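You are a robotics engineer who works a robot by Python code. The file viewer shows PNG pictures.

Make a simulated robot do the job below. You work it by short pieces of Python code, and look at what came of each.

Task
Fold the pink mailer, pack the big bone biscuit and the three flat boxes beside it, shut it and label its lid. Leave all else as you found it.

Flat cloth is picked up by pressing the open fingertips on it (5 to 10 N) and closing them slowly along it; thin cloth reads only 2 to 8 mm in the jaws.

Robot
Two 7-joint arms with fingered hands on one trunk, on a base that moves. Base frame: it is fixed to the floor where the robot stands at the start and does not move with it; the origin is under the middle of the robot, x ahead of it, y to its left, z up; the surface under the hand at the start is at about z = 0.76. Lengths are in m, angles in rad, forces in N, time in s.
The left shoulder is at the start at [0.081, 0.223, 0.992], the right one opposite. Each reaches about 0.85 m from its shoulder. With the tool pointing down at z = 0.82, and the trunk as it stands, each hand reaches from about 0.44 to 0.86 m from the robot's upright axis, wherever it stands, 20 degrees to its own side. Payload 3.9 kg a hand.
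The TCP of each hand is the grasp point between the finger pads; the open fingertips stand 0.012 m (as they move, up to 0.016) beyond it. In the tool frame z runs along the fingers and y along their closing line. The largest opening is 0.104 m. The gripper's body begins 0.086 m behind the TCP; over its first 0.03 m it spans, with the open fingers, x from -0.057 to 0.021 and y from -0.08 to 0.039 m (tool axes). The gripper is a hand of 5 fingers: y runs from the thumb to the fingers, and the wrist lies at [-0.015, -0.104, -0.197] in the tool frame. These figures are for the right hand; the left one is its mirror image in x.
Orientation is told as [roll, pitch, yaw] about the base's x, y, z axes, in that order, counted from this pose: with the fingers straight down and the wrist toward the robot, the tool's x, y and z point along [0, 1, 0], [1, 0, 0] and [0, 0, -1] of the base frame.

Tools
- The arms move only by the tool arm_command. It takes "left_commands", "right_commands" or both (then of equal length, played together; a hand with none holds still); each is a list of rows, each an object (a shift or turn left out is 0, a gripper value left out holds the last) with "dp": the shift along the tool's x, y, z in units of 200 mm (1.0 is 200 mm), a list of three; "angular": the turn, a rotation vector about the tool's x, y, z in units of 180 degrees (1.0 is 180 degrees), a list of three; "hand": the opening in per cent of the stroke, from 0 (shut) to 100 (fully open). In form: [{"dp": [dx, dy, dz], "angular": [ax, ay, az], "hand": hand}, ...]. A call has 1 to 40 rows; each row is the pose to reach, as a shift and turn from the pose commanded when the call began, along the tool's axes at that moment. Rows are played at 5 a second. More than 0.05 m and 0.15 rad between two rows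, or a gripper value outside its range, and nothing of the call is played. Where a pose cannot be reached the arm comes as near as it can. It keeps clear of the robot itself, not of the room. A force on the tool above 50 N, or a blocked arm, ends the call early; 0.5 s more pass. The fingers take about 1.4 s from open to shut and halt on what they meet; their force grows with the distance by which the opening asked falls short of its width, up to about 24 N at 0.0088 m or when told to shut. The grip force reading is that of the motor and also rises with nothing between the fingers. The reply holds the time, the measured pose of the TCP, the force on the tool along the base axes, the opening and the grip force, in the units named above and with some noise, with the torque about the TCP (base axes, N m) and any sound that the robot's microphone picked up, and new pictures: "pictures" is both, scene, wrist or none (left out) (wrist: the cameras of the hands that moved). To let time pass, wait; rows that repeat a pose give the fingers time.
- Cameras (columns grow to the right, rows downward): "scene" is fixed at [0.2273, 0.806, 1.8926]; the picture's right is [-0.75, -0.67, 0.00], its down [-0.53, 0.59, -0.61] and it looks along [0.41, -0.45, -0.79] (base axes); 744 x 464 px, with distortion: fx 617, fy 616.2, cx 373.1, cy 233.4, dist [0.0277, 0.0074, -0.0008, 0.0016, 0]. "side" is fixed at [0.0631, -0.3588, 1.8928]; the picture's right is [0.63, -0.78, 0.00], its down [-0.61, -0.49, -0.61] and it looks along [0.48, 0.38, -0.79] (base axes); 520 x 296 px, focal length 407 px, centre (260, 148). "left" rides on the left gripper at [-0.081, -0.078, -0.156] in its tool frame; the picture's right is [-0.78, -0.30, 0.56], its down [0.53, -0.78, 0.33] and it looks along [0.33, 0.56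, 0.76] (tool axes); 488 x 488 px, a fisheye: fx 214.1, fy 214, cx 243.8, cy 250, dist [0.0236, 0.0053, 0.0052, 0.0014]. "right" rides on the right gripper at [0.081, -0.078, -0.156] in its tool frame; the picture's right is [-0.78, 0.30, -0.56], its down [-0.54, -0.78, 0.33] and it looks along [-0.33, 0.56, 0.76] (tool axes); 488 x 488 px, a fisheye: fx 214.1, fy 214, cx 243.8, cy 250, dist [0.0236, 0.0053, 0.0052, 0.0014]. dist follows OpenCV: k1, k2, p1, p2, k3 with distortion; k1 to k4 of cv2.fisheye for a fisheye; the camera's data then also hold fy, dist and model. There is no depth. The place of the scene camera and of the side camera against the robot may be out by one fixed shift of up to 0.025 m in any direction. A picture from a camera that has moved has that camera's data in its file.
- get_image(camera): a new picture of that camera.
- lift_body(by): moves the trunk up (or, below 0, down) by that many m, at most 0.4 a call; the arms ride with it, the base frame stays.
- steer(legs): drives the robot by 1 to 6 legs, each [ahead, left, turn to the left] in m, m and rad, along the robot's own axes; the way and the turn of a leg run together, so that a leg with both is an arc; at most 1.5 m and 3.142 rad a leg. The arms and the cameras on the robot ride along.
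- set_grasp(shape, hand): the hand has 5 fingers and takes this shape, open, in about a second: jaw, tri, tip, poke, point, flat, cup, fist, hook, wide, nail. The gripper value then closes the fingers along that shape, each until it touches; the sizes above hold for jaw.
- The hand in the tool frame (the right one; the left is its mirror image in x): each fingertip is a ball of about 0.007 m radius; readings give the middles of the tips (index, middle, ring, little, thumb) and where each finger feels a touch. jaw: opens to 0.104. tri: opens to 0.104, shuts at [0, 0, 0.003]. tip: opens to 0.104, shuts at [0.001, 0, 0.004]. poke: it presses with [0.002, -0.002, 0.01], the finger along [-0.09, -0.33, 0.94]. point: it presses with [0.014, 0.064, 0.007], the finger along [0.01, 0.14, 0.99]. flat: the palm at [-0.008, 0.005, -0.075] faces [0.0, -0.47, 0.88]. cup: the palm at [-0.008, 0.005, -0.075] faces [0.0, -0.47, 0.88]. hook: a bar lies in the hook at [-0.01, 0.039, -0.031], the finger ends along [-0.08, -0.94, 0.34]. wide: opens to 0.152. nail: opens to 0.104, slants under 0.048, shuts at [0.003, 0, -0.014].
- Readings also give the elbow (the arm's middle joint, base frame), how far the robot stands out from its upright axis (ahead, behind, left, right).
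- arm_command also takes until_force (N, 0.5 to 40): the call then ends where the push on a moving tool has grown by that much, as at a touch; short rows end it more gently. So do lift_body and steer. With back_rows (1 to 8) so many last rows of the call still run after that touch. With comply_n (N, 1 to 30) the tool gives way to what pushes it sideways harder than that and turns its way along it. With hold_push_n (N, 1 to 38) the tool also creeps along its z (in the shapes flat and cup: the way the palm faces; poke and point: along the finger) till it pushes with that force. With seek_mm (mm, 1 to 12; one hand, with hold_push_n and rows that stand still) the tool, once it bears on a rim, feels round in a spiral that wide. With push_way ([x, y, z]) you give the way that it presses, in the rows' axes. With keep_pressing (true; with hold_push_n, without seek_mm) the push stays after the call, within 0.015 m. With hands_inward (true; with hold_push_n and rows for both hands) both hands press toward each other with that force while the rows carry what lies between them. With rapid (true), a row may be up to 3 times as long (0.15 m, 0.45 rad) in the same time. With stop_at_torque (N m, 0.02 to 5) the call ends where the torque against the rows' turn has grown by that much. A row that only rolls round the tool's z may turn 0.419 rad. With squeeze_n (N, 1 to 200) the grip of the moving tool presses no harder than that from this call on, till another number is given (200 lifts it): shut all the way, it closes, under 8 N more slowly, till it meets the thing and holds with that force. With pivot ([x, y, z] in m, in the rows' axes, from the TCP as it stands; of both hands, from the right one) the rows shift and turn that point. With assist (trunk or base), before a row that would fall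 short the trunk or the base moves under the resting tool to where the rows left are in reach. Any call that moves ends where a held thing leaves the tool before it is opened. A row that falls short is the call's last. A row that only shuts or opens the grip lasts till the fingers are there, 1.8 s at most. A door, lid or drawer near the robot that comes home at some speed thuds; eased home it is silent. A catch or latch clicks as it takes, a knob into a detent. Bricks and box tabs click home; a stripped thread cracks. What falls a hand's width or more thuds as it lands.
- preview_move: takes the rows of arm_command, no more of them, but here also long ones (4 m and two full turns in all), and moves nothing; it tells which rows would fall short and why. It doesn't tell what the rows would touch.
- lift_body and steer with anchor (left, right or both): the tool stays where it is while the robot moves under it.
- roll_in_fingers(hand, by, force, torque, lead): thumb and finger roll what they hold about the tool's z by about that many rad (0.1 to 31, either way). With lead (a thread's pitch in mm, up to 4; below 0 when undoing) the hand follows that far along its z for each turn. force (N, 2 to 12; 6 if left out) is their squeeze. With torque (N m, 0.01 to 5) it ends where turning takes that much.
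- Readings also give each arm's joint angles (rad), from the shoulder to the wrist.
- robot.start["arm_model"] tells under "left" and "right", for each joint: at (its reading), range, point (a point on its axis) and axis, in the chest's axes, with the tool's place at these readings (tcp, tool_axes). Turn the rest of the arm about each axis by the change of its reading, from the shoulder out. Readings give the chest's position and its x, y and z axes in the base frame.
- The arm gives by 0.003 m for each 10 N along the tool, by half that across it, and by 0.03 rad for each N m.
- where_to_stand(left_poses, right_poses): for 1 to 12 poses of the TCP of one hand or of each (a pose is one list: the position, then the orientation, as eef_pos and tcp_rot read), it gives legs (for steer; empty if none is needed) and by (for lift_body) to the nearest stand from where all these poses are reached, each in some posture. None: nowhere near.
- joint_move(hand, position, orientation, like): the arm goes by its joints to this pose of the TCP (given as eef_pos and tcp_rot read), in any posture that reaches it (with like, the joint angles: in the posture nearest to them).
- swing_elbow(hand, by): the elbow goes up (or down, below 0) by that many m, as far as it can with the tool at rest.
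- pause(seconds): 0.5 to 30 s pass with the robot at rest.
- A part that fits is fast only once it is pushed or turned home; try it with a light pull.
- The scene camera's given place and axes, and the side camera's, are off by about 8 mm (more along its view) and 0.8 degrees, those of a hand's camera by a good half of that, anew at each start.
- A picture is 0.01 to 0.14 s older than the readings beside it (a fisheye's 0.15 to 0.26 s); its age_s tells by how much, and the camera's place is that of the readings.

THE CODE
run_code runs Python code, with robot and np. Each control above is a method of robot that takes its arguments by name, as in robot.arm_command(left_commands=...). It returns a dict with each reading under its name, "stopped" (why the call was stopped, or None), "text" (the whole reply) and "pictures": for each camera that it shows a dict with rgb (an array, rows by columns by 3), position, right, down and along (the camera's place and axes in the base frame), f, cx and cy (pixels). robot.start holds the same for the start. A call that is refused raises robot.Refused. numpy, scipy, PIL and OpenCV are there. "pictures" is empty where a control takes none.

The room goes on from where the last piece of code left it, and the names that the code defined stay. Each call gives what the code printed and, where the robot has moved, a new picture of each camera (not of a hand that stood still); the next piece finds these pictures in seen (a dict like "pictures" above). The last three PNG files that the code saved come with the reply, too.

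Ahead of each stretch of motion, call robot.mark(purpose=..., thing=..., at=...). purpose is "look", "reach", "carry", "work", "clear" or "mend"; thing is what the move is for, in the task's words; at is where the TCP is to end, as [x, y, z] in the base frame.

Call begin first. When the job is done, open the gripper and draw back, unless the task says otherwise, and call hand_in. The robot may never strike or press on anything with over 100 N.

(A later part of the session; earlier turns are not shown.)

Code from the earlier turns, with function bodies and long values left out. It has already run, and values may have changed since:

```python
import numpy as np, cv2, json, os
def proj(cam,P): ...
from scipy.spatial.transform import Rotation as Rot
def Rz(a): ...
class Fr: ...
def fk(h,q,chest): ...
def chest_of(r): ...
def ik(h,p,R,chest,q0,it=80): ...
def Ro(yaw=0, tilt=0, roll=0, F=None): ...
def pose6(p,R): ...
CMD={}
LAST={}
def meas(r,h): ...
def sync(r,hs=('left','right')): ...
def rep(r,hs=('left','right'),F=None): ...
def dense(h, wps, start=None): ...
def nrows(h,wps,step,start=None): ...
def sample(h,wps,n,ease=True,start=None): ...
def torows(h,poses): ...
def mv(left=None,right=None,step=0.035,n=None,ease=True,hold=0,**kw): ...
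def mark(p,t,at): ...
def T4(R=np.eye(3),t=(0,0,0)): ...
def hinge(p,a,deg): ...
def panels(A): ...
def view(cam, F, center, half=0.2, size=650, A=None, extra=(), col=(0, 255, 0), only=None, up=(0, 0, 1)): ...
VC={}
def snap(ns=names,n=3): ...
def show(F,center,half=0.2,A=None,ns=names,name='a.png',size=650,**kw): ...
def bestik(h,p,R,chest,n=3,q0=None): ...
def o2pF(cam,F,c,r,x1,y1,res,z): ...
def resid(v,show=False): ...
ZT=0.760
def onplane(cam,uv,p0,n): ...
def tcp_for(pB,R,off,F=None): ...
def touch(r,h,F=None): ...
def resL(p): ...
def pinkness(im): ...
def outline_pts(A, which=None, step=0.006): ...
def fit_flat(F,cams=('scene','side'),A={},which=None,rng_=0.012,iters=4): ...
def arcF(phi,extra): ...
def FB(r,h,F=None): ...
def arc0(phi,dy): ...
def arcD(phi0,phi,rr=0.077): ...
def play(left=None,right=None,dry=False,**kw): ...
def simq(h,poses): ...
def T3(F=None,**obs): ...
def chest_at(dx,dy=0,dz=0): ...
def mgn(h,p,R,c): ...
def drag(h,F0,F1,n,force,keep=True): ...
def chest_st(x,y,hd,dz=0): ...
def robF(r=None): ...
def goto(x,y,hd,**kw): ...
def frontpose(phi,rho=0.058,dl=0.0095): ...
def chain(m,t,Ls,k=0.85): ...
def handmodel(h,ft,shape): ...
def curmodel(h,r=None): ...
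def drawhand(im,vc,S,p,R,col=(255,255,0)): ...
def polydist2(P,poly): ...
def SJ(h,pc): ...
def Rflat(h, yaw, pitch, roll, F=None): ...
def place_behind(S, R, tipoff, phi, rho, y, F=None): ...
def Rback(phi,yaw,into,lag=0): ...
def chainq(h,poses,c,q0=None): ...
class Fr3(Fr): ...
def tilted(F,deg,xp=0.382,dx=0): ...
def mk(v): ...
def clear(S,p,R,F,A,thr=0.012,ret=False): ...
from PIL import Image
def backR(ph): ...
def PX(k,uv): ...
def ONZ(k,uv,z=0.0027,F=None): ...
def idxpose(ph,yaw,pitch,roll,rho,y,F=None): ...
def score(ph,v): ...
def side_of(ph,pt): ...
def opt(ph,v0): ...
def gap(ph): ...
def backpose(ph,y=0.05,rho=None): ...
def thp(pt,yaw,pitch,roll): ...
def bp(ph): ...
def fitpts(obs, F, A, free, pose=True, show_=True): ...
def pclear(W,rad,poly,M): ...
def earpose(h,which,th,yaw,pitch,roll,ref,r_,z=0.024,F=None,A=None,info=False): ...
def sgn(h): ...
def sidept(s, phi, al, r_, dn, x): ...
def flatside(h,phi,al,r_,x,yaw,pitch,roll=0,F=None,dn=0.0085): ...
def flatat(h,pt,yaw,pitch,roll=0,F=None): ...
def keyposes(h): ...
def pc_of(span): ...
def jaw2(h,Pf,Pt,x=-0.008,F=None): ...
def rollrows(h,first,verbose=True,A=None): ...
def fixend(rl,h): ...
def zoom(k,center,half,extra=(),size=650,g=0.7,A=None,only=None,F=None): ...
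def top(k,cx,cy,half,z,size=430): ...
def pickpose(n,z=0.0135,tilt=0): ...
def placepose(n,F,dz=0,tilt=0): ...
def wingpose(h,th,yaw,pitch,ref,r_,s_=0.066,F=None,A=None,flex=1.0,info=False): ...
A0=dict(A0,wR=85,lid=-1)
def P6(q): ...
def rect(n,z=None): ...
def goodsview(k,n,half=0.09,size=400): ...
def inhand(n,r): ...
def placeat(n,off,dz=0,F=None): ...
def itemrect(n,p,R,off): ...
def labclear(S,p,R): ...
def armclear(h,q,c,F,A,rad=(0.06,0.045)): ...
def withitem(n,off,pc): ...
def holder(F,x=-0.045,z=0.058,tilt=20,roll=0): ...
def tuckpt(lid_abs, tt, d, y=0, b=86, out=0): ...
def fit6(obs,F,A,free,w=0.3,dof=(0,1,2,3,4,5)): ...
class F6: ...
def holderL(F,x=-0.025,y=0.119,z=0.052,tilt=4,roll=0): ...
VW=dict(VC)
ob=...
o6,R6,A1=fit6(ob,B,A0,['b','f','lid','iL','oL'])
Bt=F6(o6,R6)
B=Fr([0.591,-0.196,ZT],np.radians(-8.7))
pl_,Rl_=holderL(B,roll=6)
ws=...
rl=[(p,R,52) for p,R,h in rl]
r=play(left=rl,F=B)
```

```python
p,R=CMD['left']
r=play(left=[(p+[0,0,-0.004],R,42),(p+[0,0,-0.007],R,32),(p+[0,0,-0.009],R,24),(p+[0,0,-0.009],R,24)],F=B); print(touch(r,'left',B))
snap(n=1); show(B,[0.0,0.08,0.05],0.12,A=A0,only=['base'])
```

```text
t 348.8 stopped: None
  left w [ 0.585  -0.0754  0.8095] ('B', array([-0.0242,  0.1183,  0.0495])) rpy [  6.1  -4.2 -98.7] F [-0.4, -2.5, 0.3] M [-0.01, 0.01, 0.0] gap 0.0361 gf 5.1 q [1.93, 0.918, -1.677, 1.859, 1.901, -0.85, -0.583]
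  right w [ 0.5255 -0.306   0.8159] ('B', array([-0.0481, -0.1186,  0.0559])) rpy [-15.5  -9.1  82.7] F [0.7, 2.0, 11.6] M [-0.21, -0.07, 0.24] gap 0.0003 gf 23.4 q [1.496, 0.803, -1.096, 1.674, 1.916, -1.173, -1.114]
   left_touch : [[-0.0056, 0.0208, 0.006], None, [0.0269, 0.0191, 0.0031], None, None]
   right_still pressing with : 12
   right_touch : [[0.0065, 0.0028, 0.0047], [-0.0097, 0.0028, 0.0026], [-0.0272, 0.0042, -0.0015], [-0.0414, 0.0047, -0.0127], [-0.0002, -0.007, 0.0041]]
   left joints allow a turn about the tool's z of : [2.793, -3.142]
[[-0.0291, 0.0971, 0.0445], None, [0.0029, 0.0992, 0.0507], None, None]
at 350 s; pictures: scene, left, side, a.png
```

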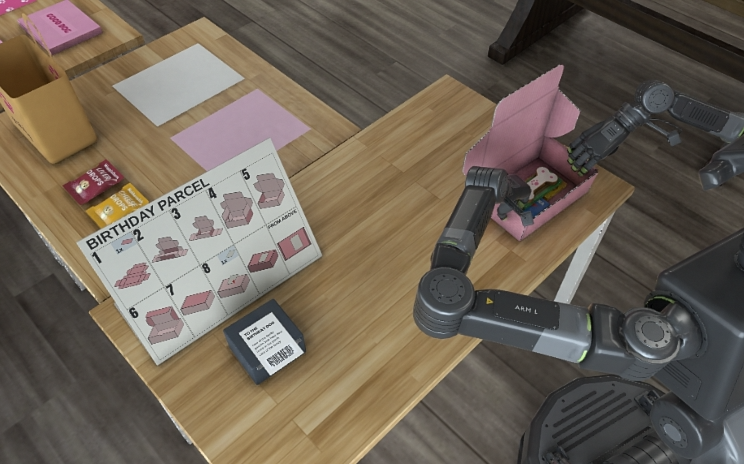

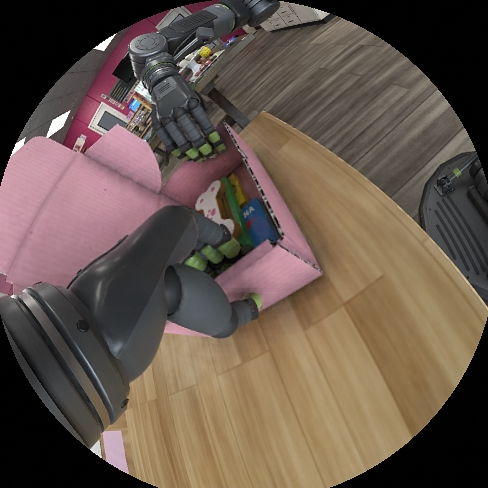

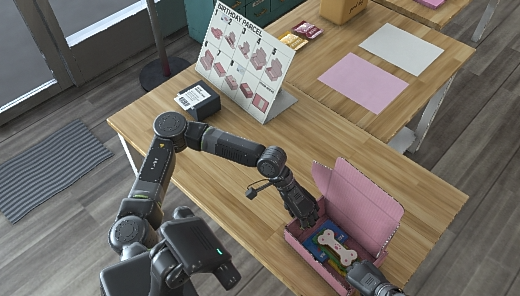

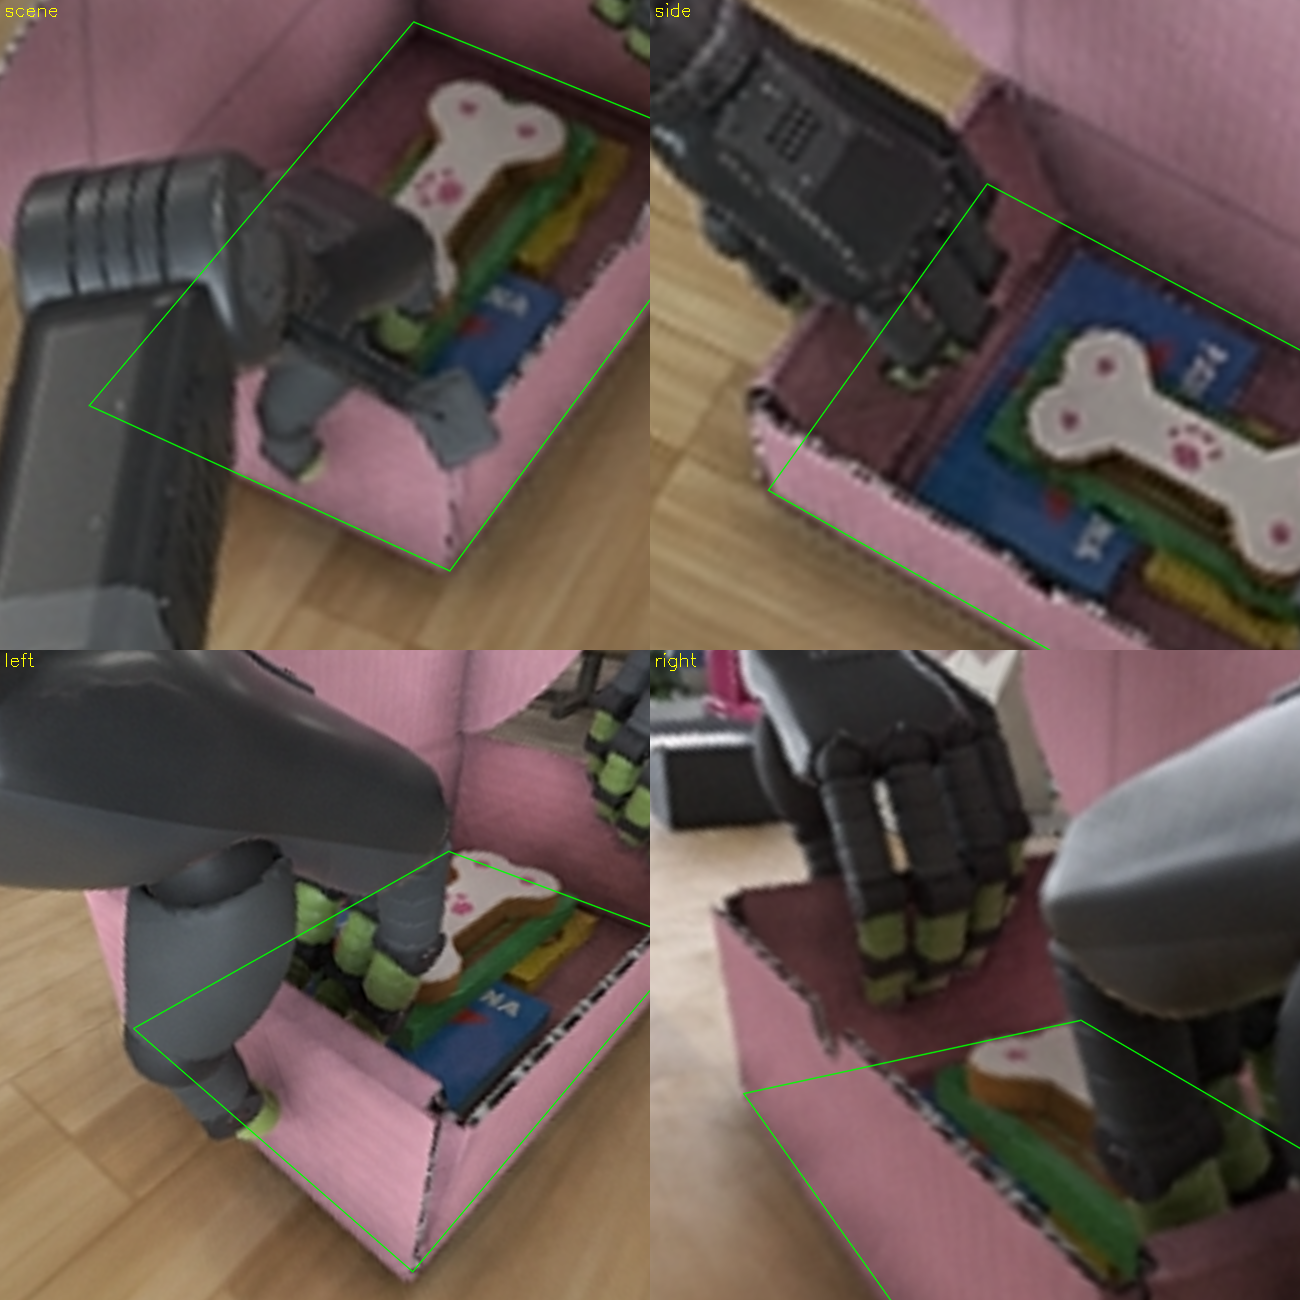

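```python
p,R=CMD['left']
r=play(left=[(p,R,0)],F=B,squeeze_n=200); print(touch(r,'left',B))
snap(n=1); show(B,[0.0,0.08,0.05],0.12,A=A0,only=['base'])
```

```text
t 350.6 stopped: None
  left w [ 0.5848 -0.0714  0.808 ] ('B', array([-0.025 ,  0.1222,  0.048 ])) rpy [  6.1  -4.  -98.7] F [1.6, 5.6, -0.7] M [0.05, 0.0, 0.0] gap 0.0173 gf 17.6 q [1.93, 0.923, -1.677, 1.859, 1.901, -0.853, -0.585]
  right w [ 0.5256 -0.3063  0.8159] ('B', array([-0.048 , -0.1189,  0.0559])) rpy [-15.5  -9.2  82.4] F [0.5, -1.1, 12.1] M [-0.13, 0.01, 0.1] gap 0.0 gf 24.3 q [1.494, 0.805, -1.094, 1.674, 1.916, -1.171, -1.112]
   left_mean force : [0.5, 2.78, -0.07]
   left_touch : [[-0.0055, 0.0062, 0.0018], [0.0102, 0.0071, 0.0017], None, [0.0432, 0.0087, -0.0123], [-0.001, -0.0033, 0.0009]]
   right_mean force : [0.86, 0.14, 11.45]
   right_still pressing with : 12
   right_touch : [[0.0061, 0.002, 0.0041], [-0.0106, 0.0024, 0.0029], [-0.0254, 0.004, -0.0011], [-0.041, 0.0042, -0.0113], [-0.0002, -0.0073, 0.0034]]
   left joints allow a turn about the tool's z of : [2.793, -3.142]
[[-0.0303, 0.1159, 0.0461], [-0.0147, 0.1151, 0.0479], None, [0.0167, 0.1147, 0.0654], [-0.0259, 0.1255, 0.0468]]
at 351 s; pictures: scene, left, side, a.png
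```

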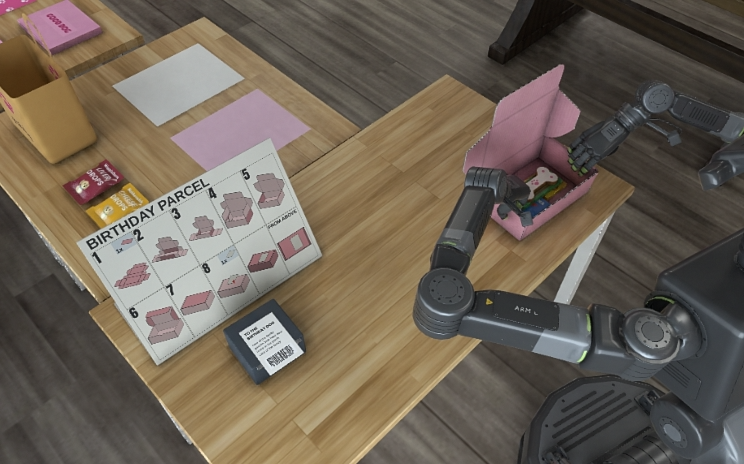

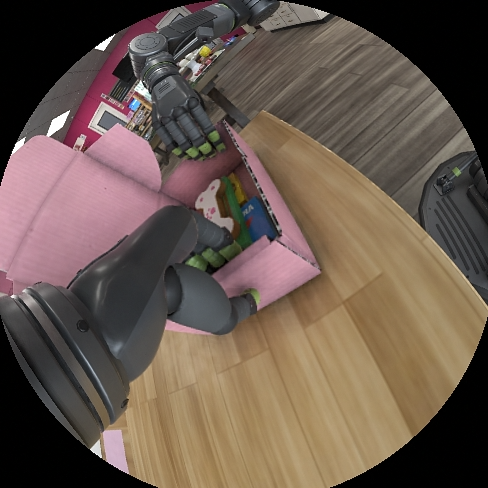

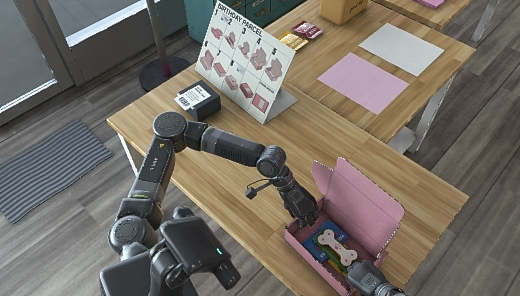

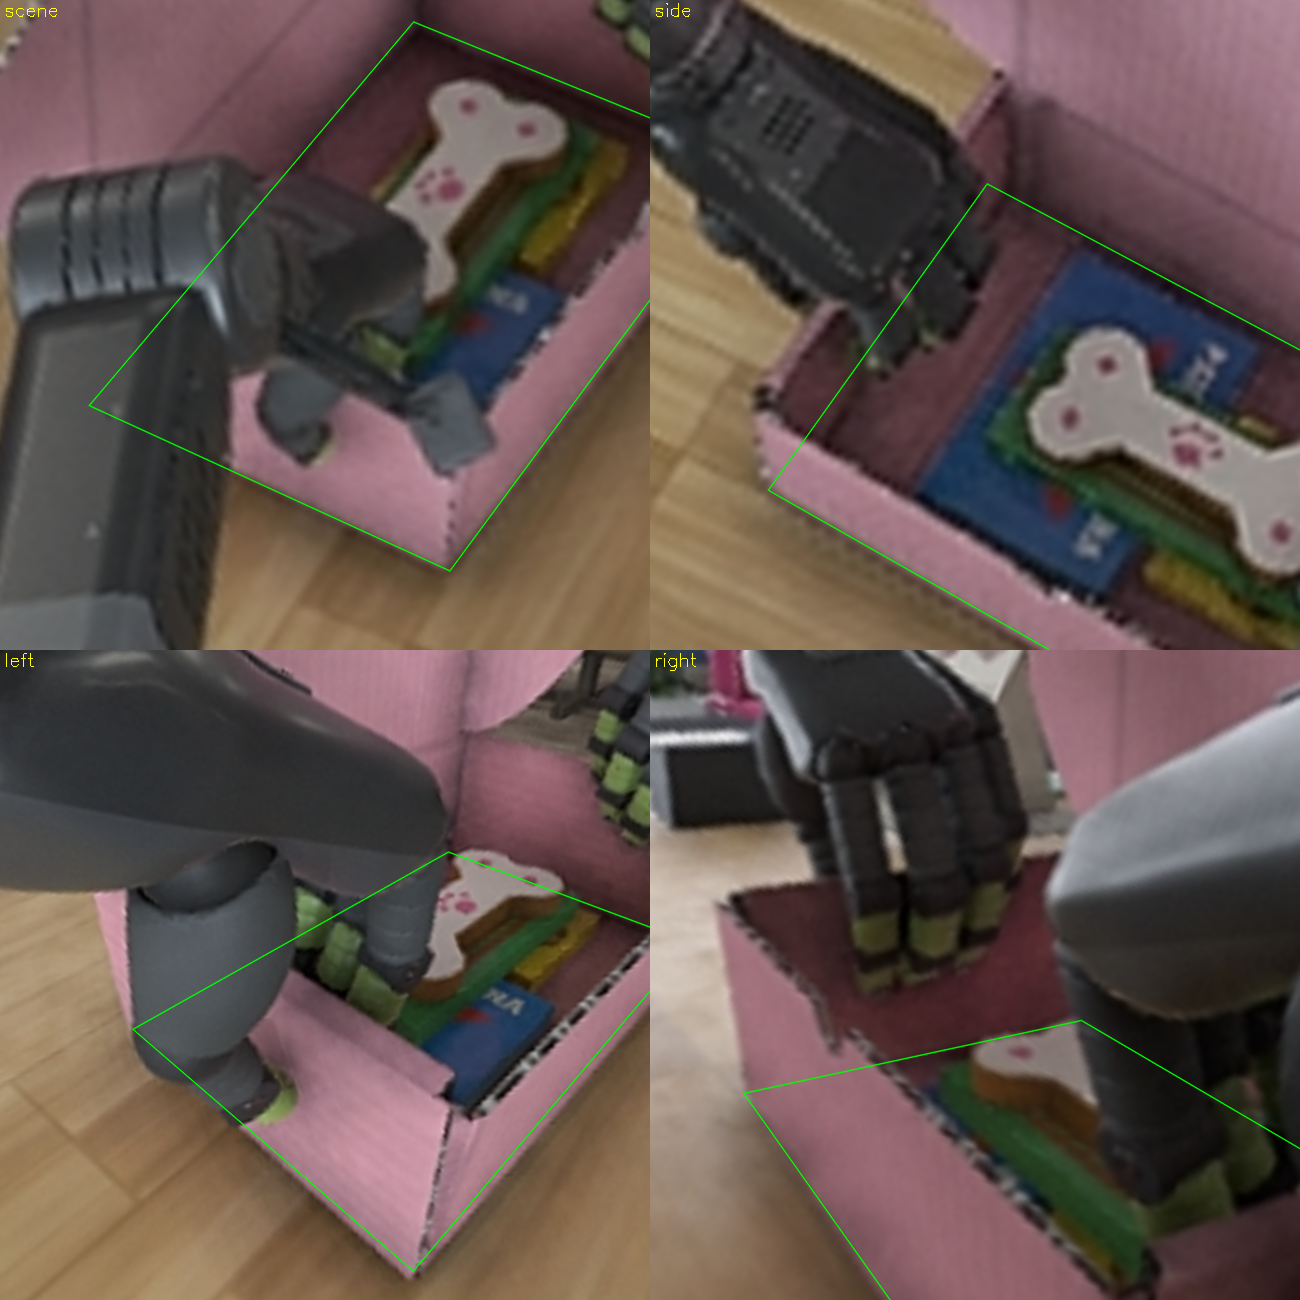

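```python
print(r['left_fingertips'])
p,R=CMD['left']
r=play(left=[(p,R,0)]*6,F=B,hold_push_n=12,keep_pressing=True,push_way=[float(x) for x in R.T@[0,0,-1]]); print(touch(r,'left',B)); print(r['left_fingertips'])
```

```text
[[-0.0064, 0.0112, 0.0015], [0.0106, 0.0131, 0.0024], [0.0264, 0.0183, 0.0003], [0.0435, 0.0147, -0.0125], [-0.001, -0.008, 0.0011]]
t 352.1 stopped: None
  left w [ 0.5855 -0.0723  0.8071] ('B', array([-0.0241,  0.1214,  0.0471])) rpy [  6.4  -4.4 -98.8] F [-0.6, 9.2, 12.3] M [0.03, -0.03, -0.09] gap 0.012 gf 24.7 q [1.918, 0.923, -1.674, 1.857, 1.895, -0.845, -0.593]
  right w [ 0.5255 -0.3065  0.8158] ('B', array([-0.048 , -0.1191,  0.0558])) rpy [-15.6  -9.2  82.4] F [1.9, -1.3, 13.2] M [-0.16, -0.03, 0.1] gap 0.0001 gf 24.2 q [1.492, 0.803, -1.094, 1.669, 1.916, -1.169, -1.115]
   left_mean force : [0.56, 7.7, 10.0]
   left_still pressing with : 12
   left_touch : [[-0.005, 0.0058, 0.0017], [0.0125, 0.0061, 0.0024], [0.0281, 0.0075, -0.001], [0.0422, 0.0075, -0.0122], [-0.0007, -0.0035, 0.0016]]
   right_mean force : [0.77, -0.74, 12.54]
   right_still pressing with : 12
   right_touch : [[0.0074, 0.0029, 0.0038], [-0.0114, 0.0028, 0.0037], [-0.0266, 0.0039, -0.0009], [-0.0406, 0.006, -0.0119], [0.0008, -0.0074, 0.0041]]
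   left joints allow a turn about the tool's z of : [2.793, -2.967]
[[-0.0289, 0.1155, 0.0453], [-0.0115, 0.1153, 0.0466], [0.0037, 0.1142, 0.0518], [0.0164, 0.1152, 0.0644], [-0.0247, 0.1248, 0.0452]]
[[-0.0044, 0.0107, 0.0033], [0.0116, 0.0114, 0.0017], [0.0271, 0.0112, -0.0013], [0.0436, 0.0127, -0.0125], [-0.0001, -0.0077, 0.0006]]
at 352 s; pictures: scene, left, side
```

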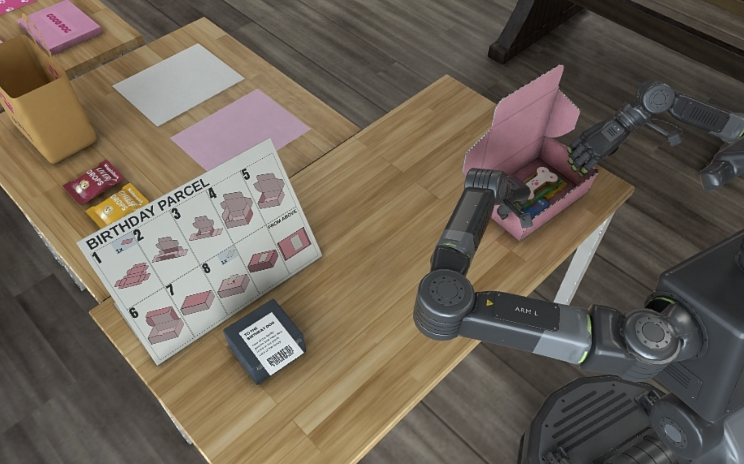

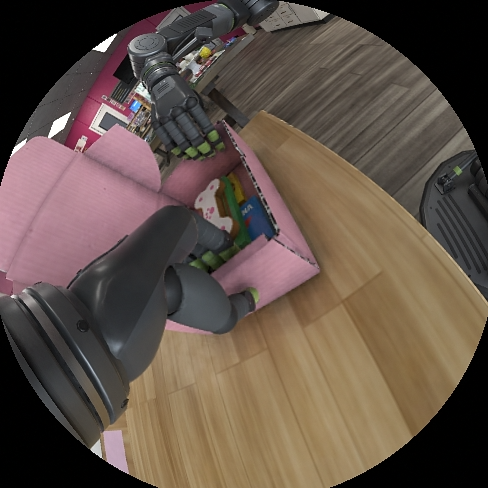

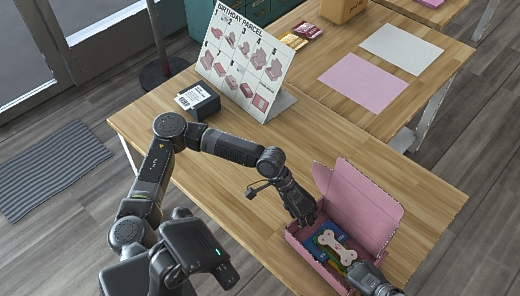

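```python
p,R=meas(r,'left'); ax=B.R@[1,0,0]
rows=[(p+B.R@[0,0.003*min(1,2*u),0],Rot.from_rotvec(ax*np.radians(12*u)).as_matrix()@R,0) for u in (0.25,0.5,0.75,1,1,1)]
d=play(left=rows,dry=True)
r=play(left=rows,F=B,hold_push_n=14,keep_pressing=True,push_way=[float(x) for x in R.T@[0,0,-1]]); print(touch(r,'left',B)); print(r['left_fingertips'],r['right_fingertips'])
```

```text
PREVIEW 6 rows: every row is in reach
left fingertips at the last pose, as now bent (base frame): [[0.579, -0.08, 0.796], [0.595, -0.084, 0.799], [0.61, -0.088, 0.803], [0.624, -0.093, 0.815], [0.587, -0.064, 0.801]]
t 353.5 stopped: None
  left w [ 0.5856 -0.0726  0.8067] ('B', array([-0.024 ,  0.1212,  0.0467])) rpy [  6.5   7.7 -99. ] F [-0.2, 2.6, 14.4] M [-0.11, 0.07, -0.01] gap 0.012 gf 24.8 q [2.005, 0.805, -1.724, 1.82, 1.803, -1.009, -0.466]
  right w [ 0.5264 -0.3055  0.8171] ('B', array([-0.0473, -0.118 ,  0.0571])) rpy [-15.6  -9.4  82.6] F [0.7, 1.2, 12.7] M [-0.15, 0.05, 0.09] gap 0.0 gf 24.2 q [1.492, 0.801, -1.094, 1.669, 1.916, -1.171, -1.114]
   left_mean force : [0.52, 1.84, 14.51]
   left_still pressing with : 14
   left_touch : [[-0.0049, 0.0066, 0.0029], [0.0111, 0.0055, 0.0022], [0.0276, 0.0049, -0.0004], None, [0.0, -0.0043, 0.0007]]
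   right_mean force : [1.34, 0.44, 12.75]
   right_still pressing with : 12
   right_touch : [[0.0075, 0.0022, 0.0041], [-0.0113, 0.0035, 0.0026], [-0.0259, 0.0046, -0.0007], [-0.0423, 0.0061, -0.0128], [0.0, -0.0071, 0.0037]]
   left joints allow a turn about the tool's z of : [2.793, -3.142]
[[-0.0286, 0.1151, 0.0424], [-0.0128, 0.1158, 0.045], [0.0033, 0.1157, 0.0495], None, [-0.0239, 0.1255, 0.0466]]
[[-0.0044, 0.0107, 0.0033], [0.0116, 0.0114, 0.0017], [0.0271, 0.0112, -0.0013], [0.0429, 0.0109, -0.0128], [-0.0001, -0.0077, 0.0006]] [[0.0067, 0.0071, 0.0046], [-0.0109, 0.0074, 0.0033], [-0.0266, 0.0092, -0.0001], [-0.0424, 0.0102, -0.0141], [0.0001, -0.0104, 0.0033]]
at 354 s; pictures: scene, left, side
```

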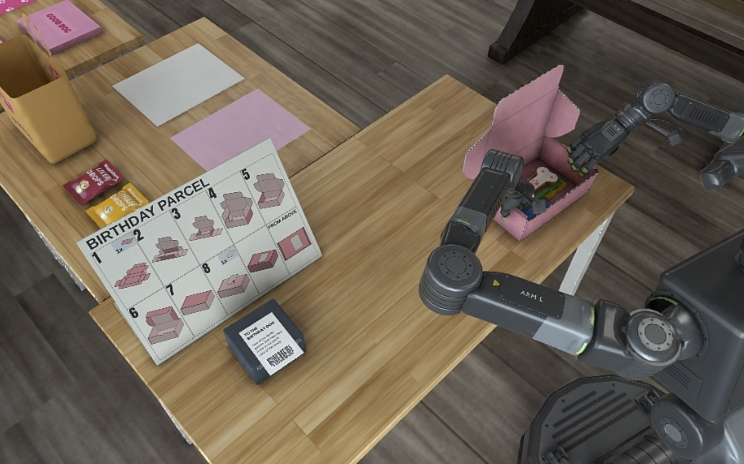

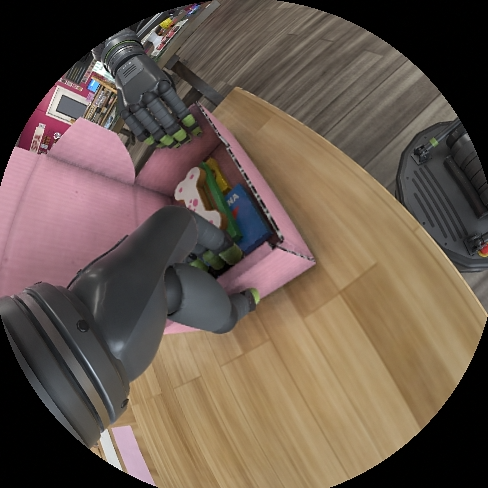

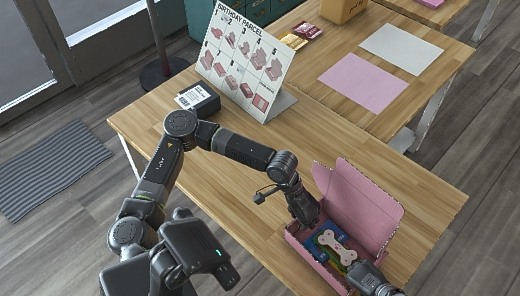

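```python
snap(n=6)
ims=[zoom('side',[0.0,0.10,0.03],0.085,g=0.55),zoom('left',[-0.06,0.115,0.06],0.05),zoom('right',[-0.03,0.115,0.06],0.075,g=0.55),zoom('scene',[-0.04,0.12,0.05],0.07)]
Image.fromarray(np.vstack([np.hstack(ims[:2]),np.hstack(ims[2:])])).save('a.png')
print(LAST['r']['text'])
```

```text
time: 353.5
left_eef_pos: [0.5856, -0.0726, 0.8067]
left_tcp_rot: [0.113, 0.135, -1.728]
left_contact_force: [-0.2, 2.6, 14.4]
left_mean force: [0.52, 1.84, 14.51]
left_still pressing with: 14
left_moment: [-0.11, 0.07, -0.01]
left_finger_gap: 0.012
left_finger_force: 24.8
left_shape: jaw
left_fingertips: [[-0.0044, 0.0107, 0.0033], [0.0116, 0.0114, 0.0017], [0.0271, 0.0112, -0.0013], [0.0429, 0.0109, -0.0128], [-0.0001, -0.0077, 0.0006]]
left_touch: [[-0.0049, 0.0066, 0.0029], [0.0111, 0.0055, 0.0022], [0.0276, 0.0049, -0.0004], -, [0.0, -0.0043, 0.0007]]
left_joint angles: [2.005, 0.805, -1.724, 1.82, 1.803, -1.009, -0.466]
left_elbow: [0.5044, 0.2945, 1.0293]
right_eef_pos: [0.5264, -0.3055, 0.8171]
right_tcp_rot: [-0.273, -0.164, 1.441]
right_contact_force: [0.7, 1.2, 12.7]
right_mean force: [1.34, 0.44, 12.75]
right_still pressing with: 12
right_moment: [-0.15, 0.05, 0.09]
right_finger_gap: 0.0
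right_finger_force: 24.2
right_shape: jaw
right_fingertips: [[0.0067, 0.0071, 0.0046], [-0.0109, 0.0074, 0.0033], [-0.0266, 0.0092, -0.0001], [-0.0424, 0.0102, -0.0141], [0.0001, -0.0104, 0.0033]]
right_touch: [[0.0075, 0.0022, 0.0041], [-0.0113, 0.0035, 0.0026], [-0.0259, 0.0046, -0.0007], [-0.0423, 0.0061, -0.0128], [0.0, -0.0071, 0.0037]]
right_joint angles: [1.492, 0.801, -1.094, 1.669, 1.916, -1.171, -1.114]
right_elbow: [0.1946, -0.5421, 0.9203]
left joints allow a turn about the tool's z of: [2.793, -3.142]
trunk travel left (down, up): [-0.123, 0.269]
robot x, y, heading: [0.0545, -0.0178, -0.344]
stands out: [0.59, 0.441, 0.516, 0.524]
chest position: [0.0938, -0.0312, 1.0008]
chest axes: [[0.9109, -0.3272, -0.2514], [0.338, 0.9412, -0.0003], [0.2367, -0.0847, 0.9679]]
at 354 s; pictures: a.png
```

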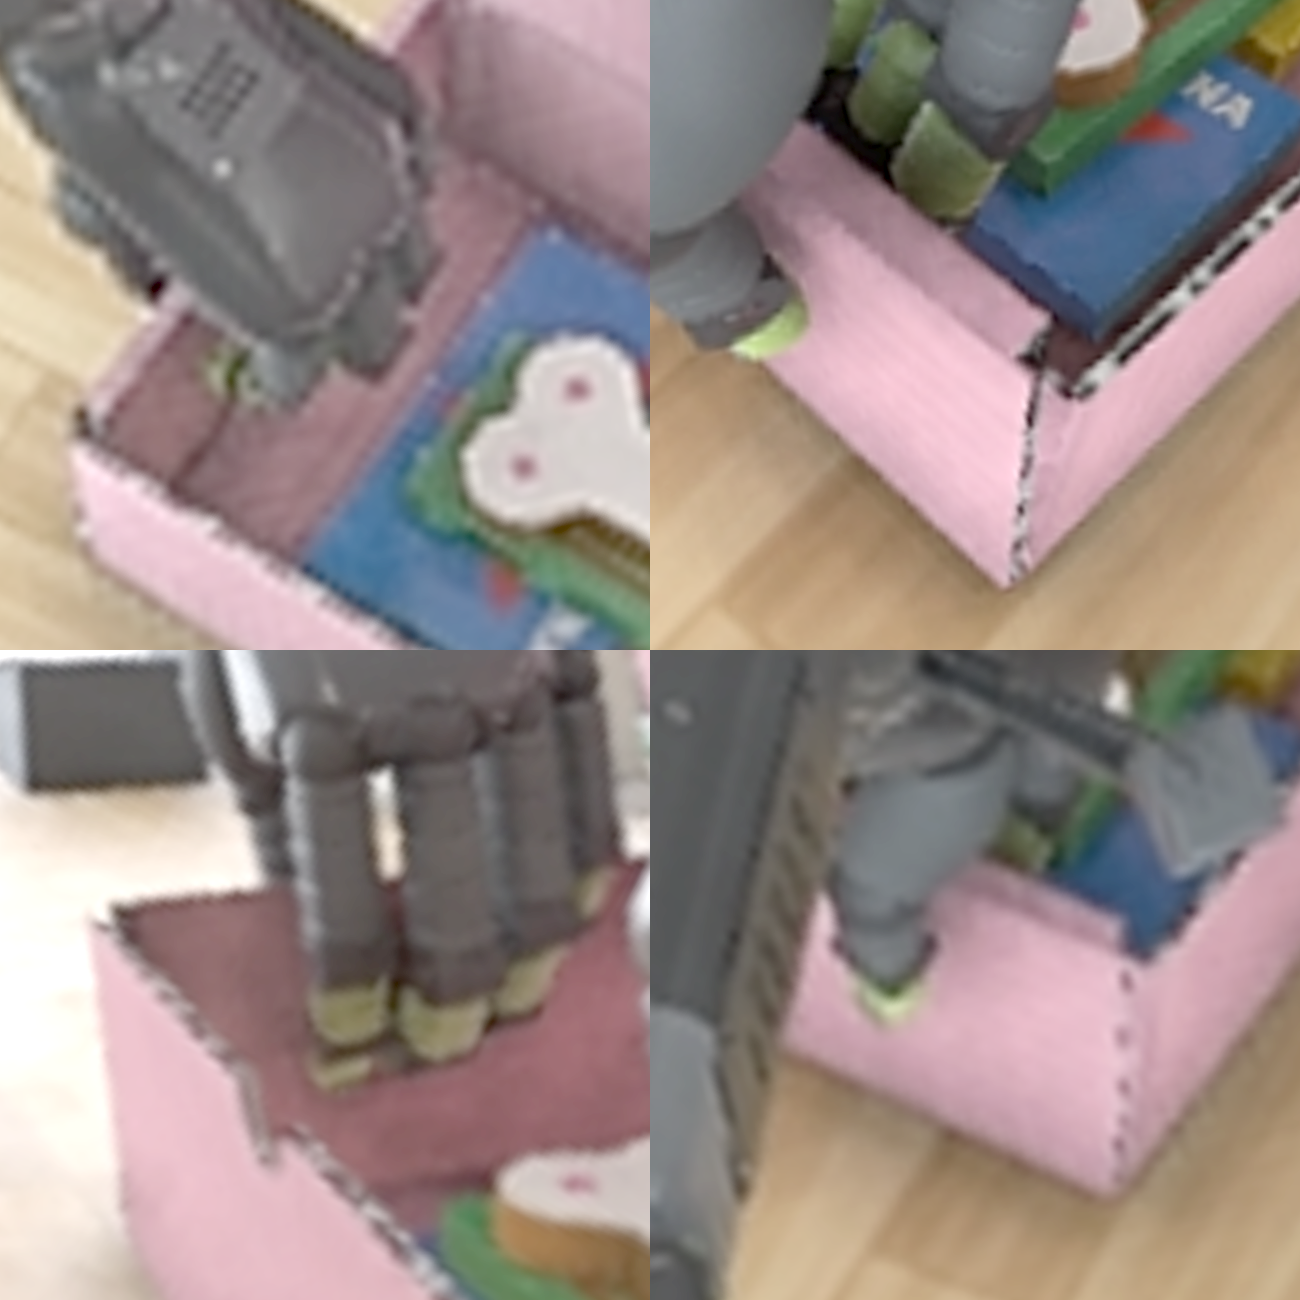

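```python
def seg(im,k,pts,col=(0,255,0),F=None):
    F=F or B; q=proj(VC[k],F.w(np.array(pts,float))); cv2.polylines(im,[np.round(q*16).astype(np.int32)],False,col,1,cv2.LINE_AA,4); return im
Aid=dict(A0,iL=180,oL=90)
ims=[zoom('left',[-0.07,0.118,0.07],0.025),zoom('right',[-0.07,-0.118,0.07],0.025),zoom('left',[-0.07,0.118,0.07],0.025,A=Aid,only=['oL','iL','f']),zoom('right',[-0.07,-0.118,0.07],0.025,A=Aid,only=['oR','iR','f'])]
Image.fromarray(np.vstack([np.hstack(ims[:2]),np.hstack(ims[2:])])).save('a.png')
ims=[zoom('side',[0.0,0.115,0.02],0.06,g=0.5,A=Aid,only=['iL']),zoom('scene',[0.0,-0.115,0.03],0.08,g=0.5),zoom('side',[0.0,0.115,0.02],0.06,g=0.5),zoom('left',[0.0,-0.115,0.03],0.09,g=0.5)]
Image.fromarray(np.vstack([np.hstack(ims[:2]),np.hstack(ims[2:])])).save('b.png')
```

```text
at 354 s; pictures: a.png, b.png
```

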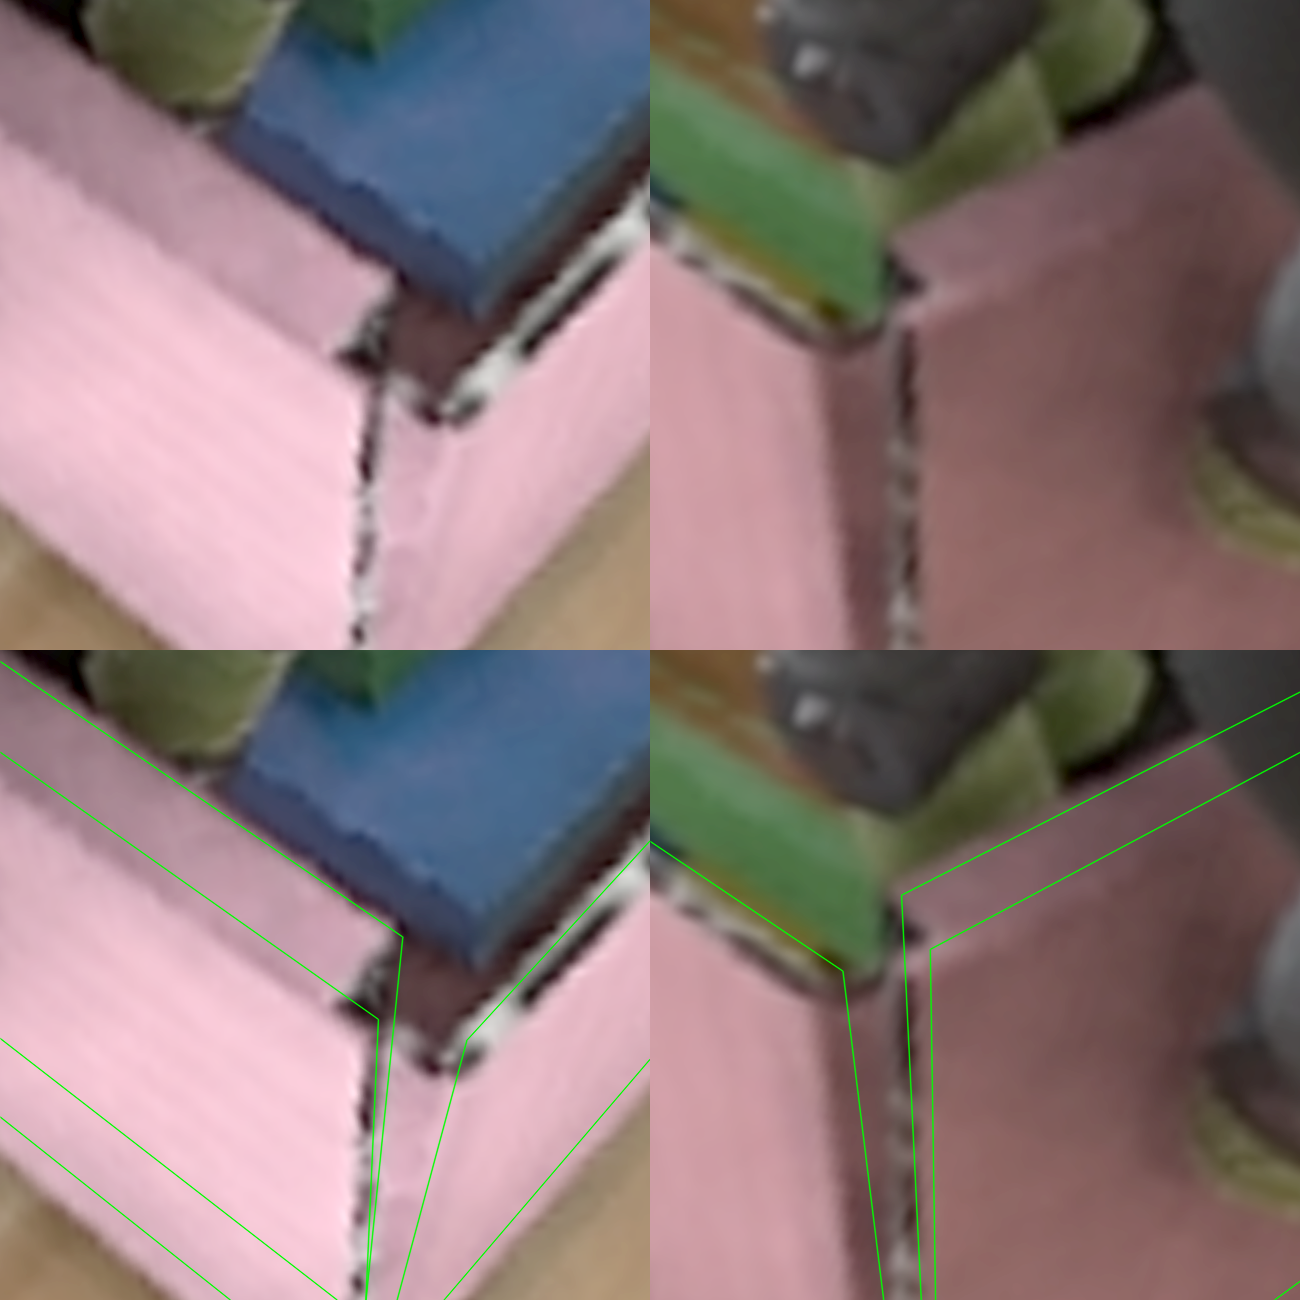

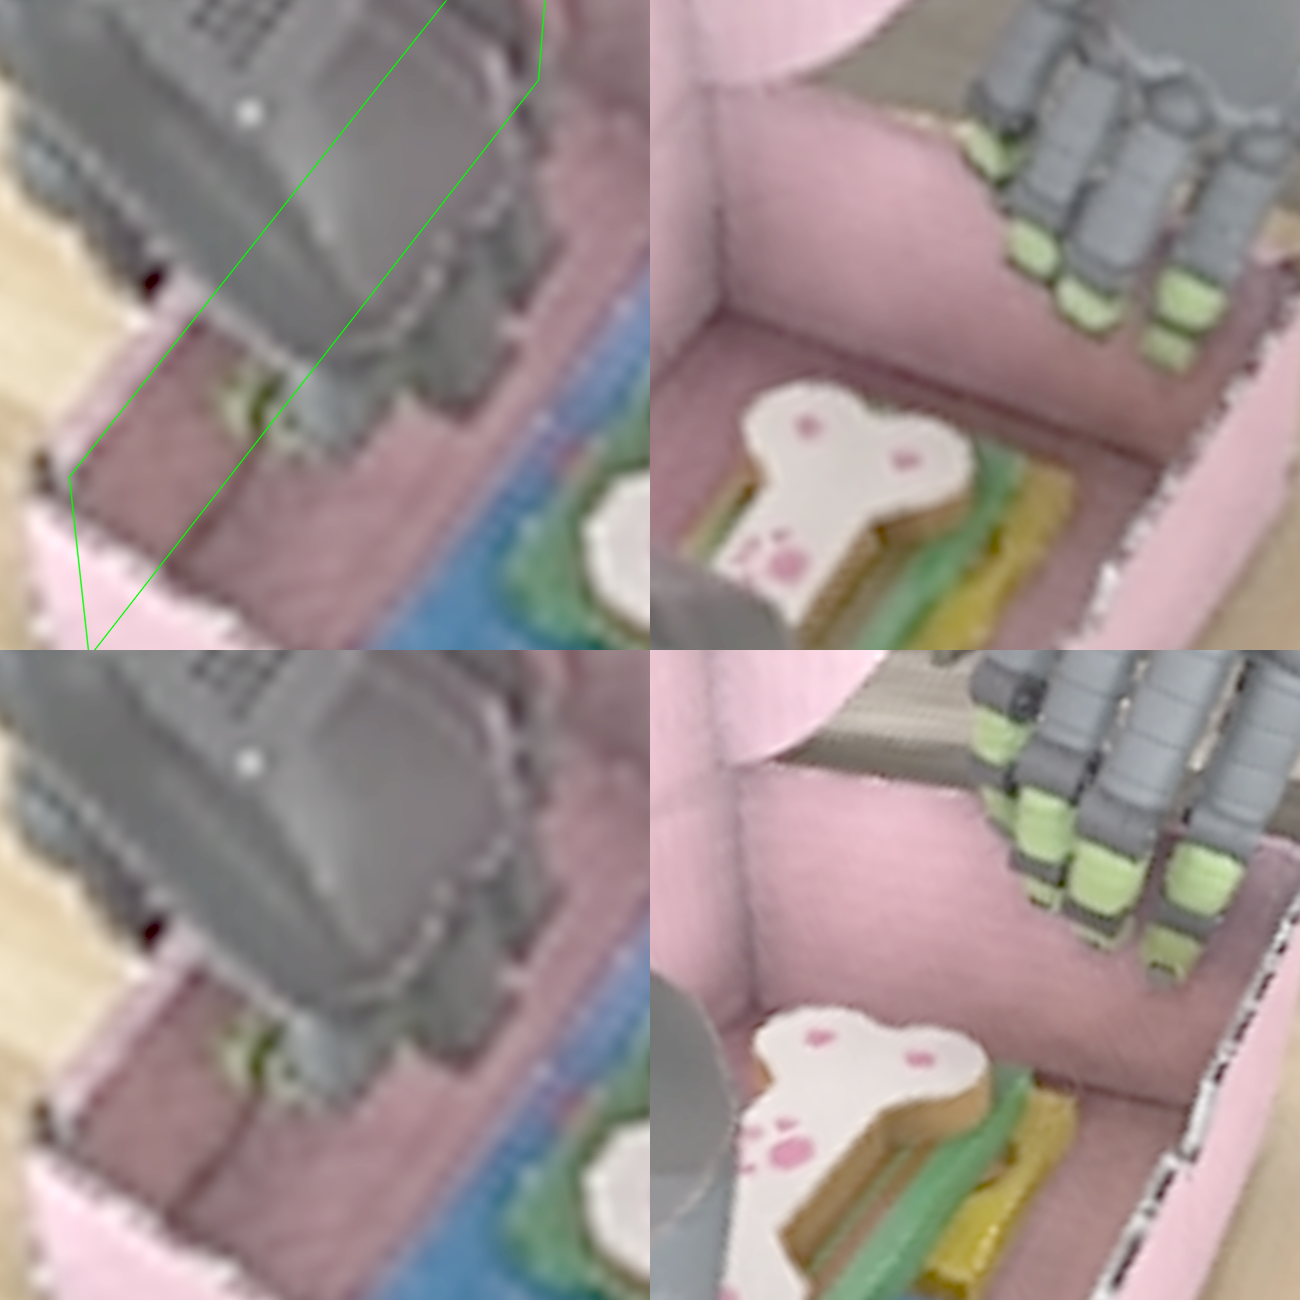

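```python
g=robot.get_image(camera='side'); print(g.keys()); print(g['text'])
```

```text
dict_keys(['stopped', 'text', 'taken', 'pictures'])
taken
at 354 s; pictures: none, as the robot has not moved
```

```python
p,R=CMD['left']; ey=B.R@[0,1,0]
rows=[(p+ey*d,R,0) for d in (0,0,0.001,0.003,0.005,0.005,0.002,-0.001,-0.002,0,0,0)]
r=play(left=rows,F=B,hold_push_n=1,push_way=[float(x) for x in R.T@[0,0,-1]]); print(touch(r,'left',B)); print(r['left_fingertips'])
```

```text
t 356.1 stopped: None
  left w [ 0.585  -0.0717  0.8084] ('B', array([-0.0247,  0.122 ,  0.0484])) rpy [  6.1   7.8 -98.8] F [-1.7, 0.0, 0.7] M [-0.1, 0.02, -0.12] gap 0.0101 gf 23.8 q [2.004, 0.808, -1.716, 1.824, 1.805, -1.019, -0.457]
  right w [ 0.5265 -0.3054  0.817 ] ('B', array([-0.0472, -0.1179,  0.057 ])) rpy [-15.6  -9.4  82.6] F [0.4, 0.5, 12.8] M [-0.16, 0.0, 0.1] gap 0.0 gf 24.2 q [1.492, 0.805, -1.094, 1.674, 1.916, -1.171, -1.112]
   left_mean force : [-0.79, 0.73, 1.39]
   left_touch : [[-0.0048, 0.0067, 0.0048], [0.011, 0.0069, 0.0025], [0.0274, 0.0068, -0.0008], None, [-0.0016, -0.0032, 0.0012]]
   right_mean force : [0.23, 0.72, 13.0]
   right_still pressing with : 12
   right_touch : [[0.0063, 0.0029, 0.0034], [-0.0113, 0.0026, 0.0027], [-0.0271, 0.0039, -0.0013], [-0.0426, 0.0061, -0.0129], [0.0001, -0.0069, 0.004]]
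   left joints allow a turn about the tool's z of : [2.618, -3.142]
[[-0.029, 0.1161, 0.0423], [-0.0135, 0.1153, 0.0462], [0.0024, 0.1147, 0.0511], None, [-0.0262, 0.1253, 0.0475]]
[[-0.0048, 0.0124, 0.0035], [0.0113, 0.0124, 0.0034], [0.0271, 0.0112, -0.0013], [0.0429, 0.0109, -0.0128], [-0.0016, -0.0068, 0.0012]]
at 356 s; pictures: scene, side
```

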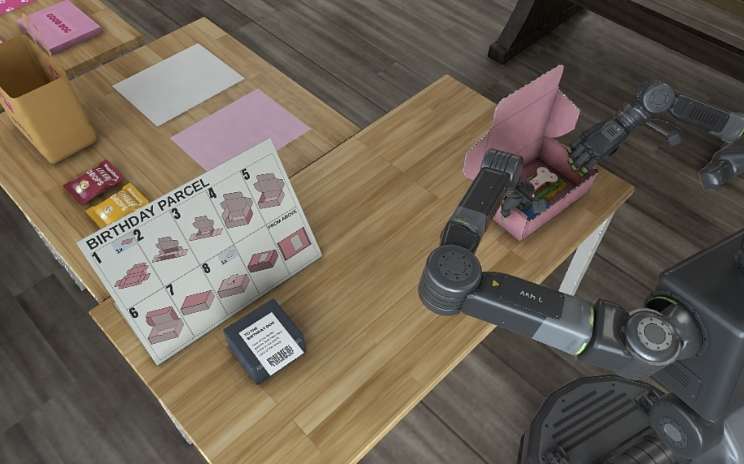

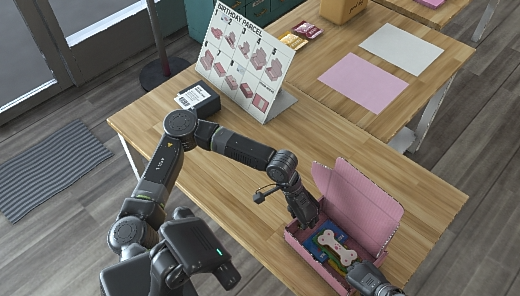

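```python
p,R=CMD['left']
pn,Rn=holderL(B,x=-0.03,y=0.1205,z=0.021,tilt=-3,roll=3)
print(clear(SJ('left',22),pn,Rn,B,Aid,0.02), '|', clear(SJ('left',5),pn,Rn,B,Aid,0.02))
r=play(left=[(p,R,24),(p,R,24)],F=B); print(touch(r,'left',B))
snap(n=3)
ims=[zoom('side',[0.0,0.10,0.03],0.085,g=0.55),zoom('left',[-0.06,0.115,0.06],0.05),zoom('right',[-0.03,0.115,0.06],0.075,g=0.55),zoom('scene',[-0.04,0.12,0.05],0.07)]
Image.fromarray(np.vstack([np.hstack(ims[:2]),np.hstack(ims[2:])])).save('a.png')
```

```text
base:idx+6 feL:mid+9 beL:lit+10 oL:thumb+7 iL:mid+5 table:idx+9 | base:idx+6 feL:mid-0 beL:lit+1 oL:thumb-1 iL:mid-4 table:idx+9
t 357.9 stopped: None
  left w [ 0.5854 -0.0719  0.8082] ('B', array([-0.0243,  0.1218,  0.0482])) rpy [  6.2   7.9 -98.7] F [0.6, -0.3, -0.3] M [-0.01, 0.02, -0.01] gap 0.0278 gf 0.1 q [2.005, 0.808, -1.717, 1.826, 1.801, -1.019, -0.452]
  right w [ 0.5266 -0.3055  0.8172] ('B', array([-0.0471, -0.118 ,  0.0572])) rpy [-15.6  -9.4  82.6] F [0.5, -0.9, 11.4] M [-0.14, 0.01, 0.11] gap 0.0 gf 24.2 q [1.494, 0.805, -1.093, 1.674, 1.916, -1.169, -1.11]
   left_mean force : [-0.46, -0.4, 0.4]
   left_touch : [[-0.0059, 0.0159, 0.0061], None, None, None, None]
   right_mean force : [0.55, 0.44, 12.21]
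   right_still pressing with : 12
   right_touch : [[0.0064, 0.0029, 0.0046], [-0.0113, 0.0031, 0.0031], [-0.0269, 0.004, -0.001], [-0.0409, 0.0059, -0.0119], [0.0016, -0.007, 0.0044]]
   left joints allow a turn about the tool's z of : [2.618, -3.142]
[[-0.0295, 0.107, 0.0394], None, None, None, None]
at 358 s; pictures: scene, left, side, a.png
```

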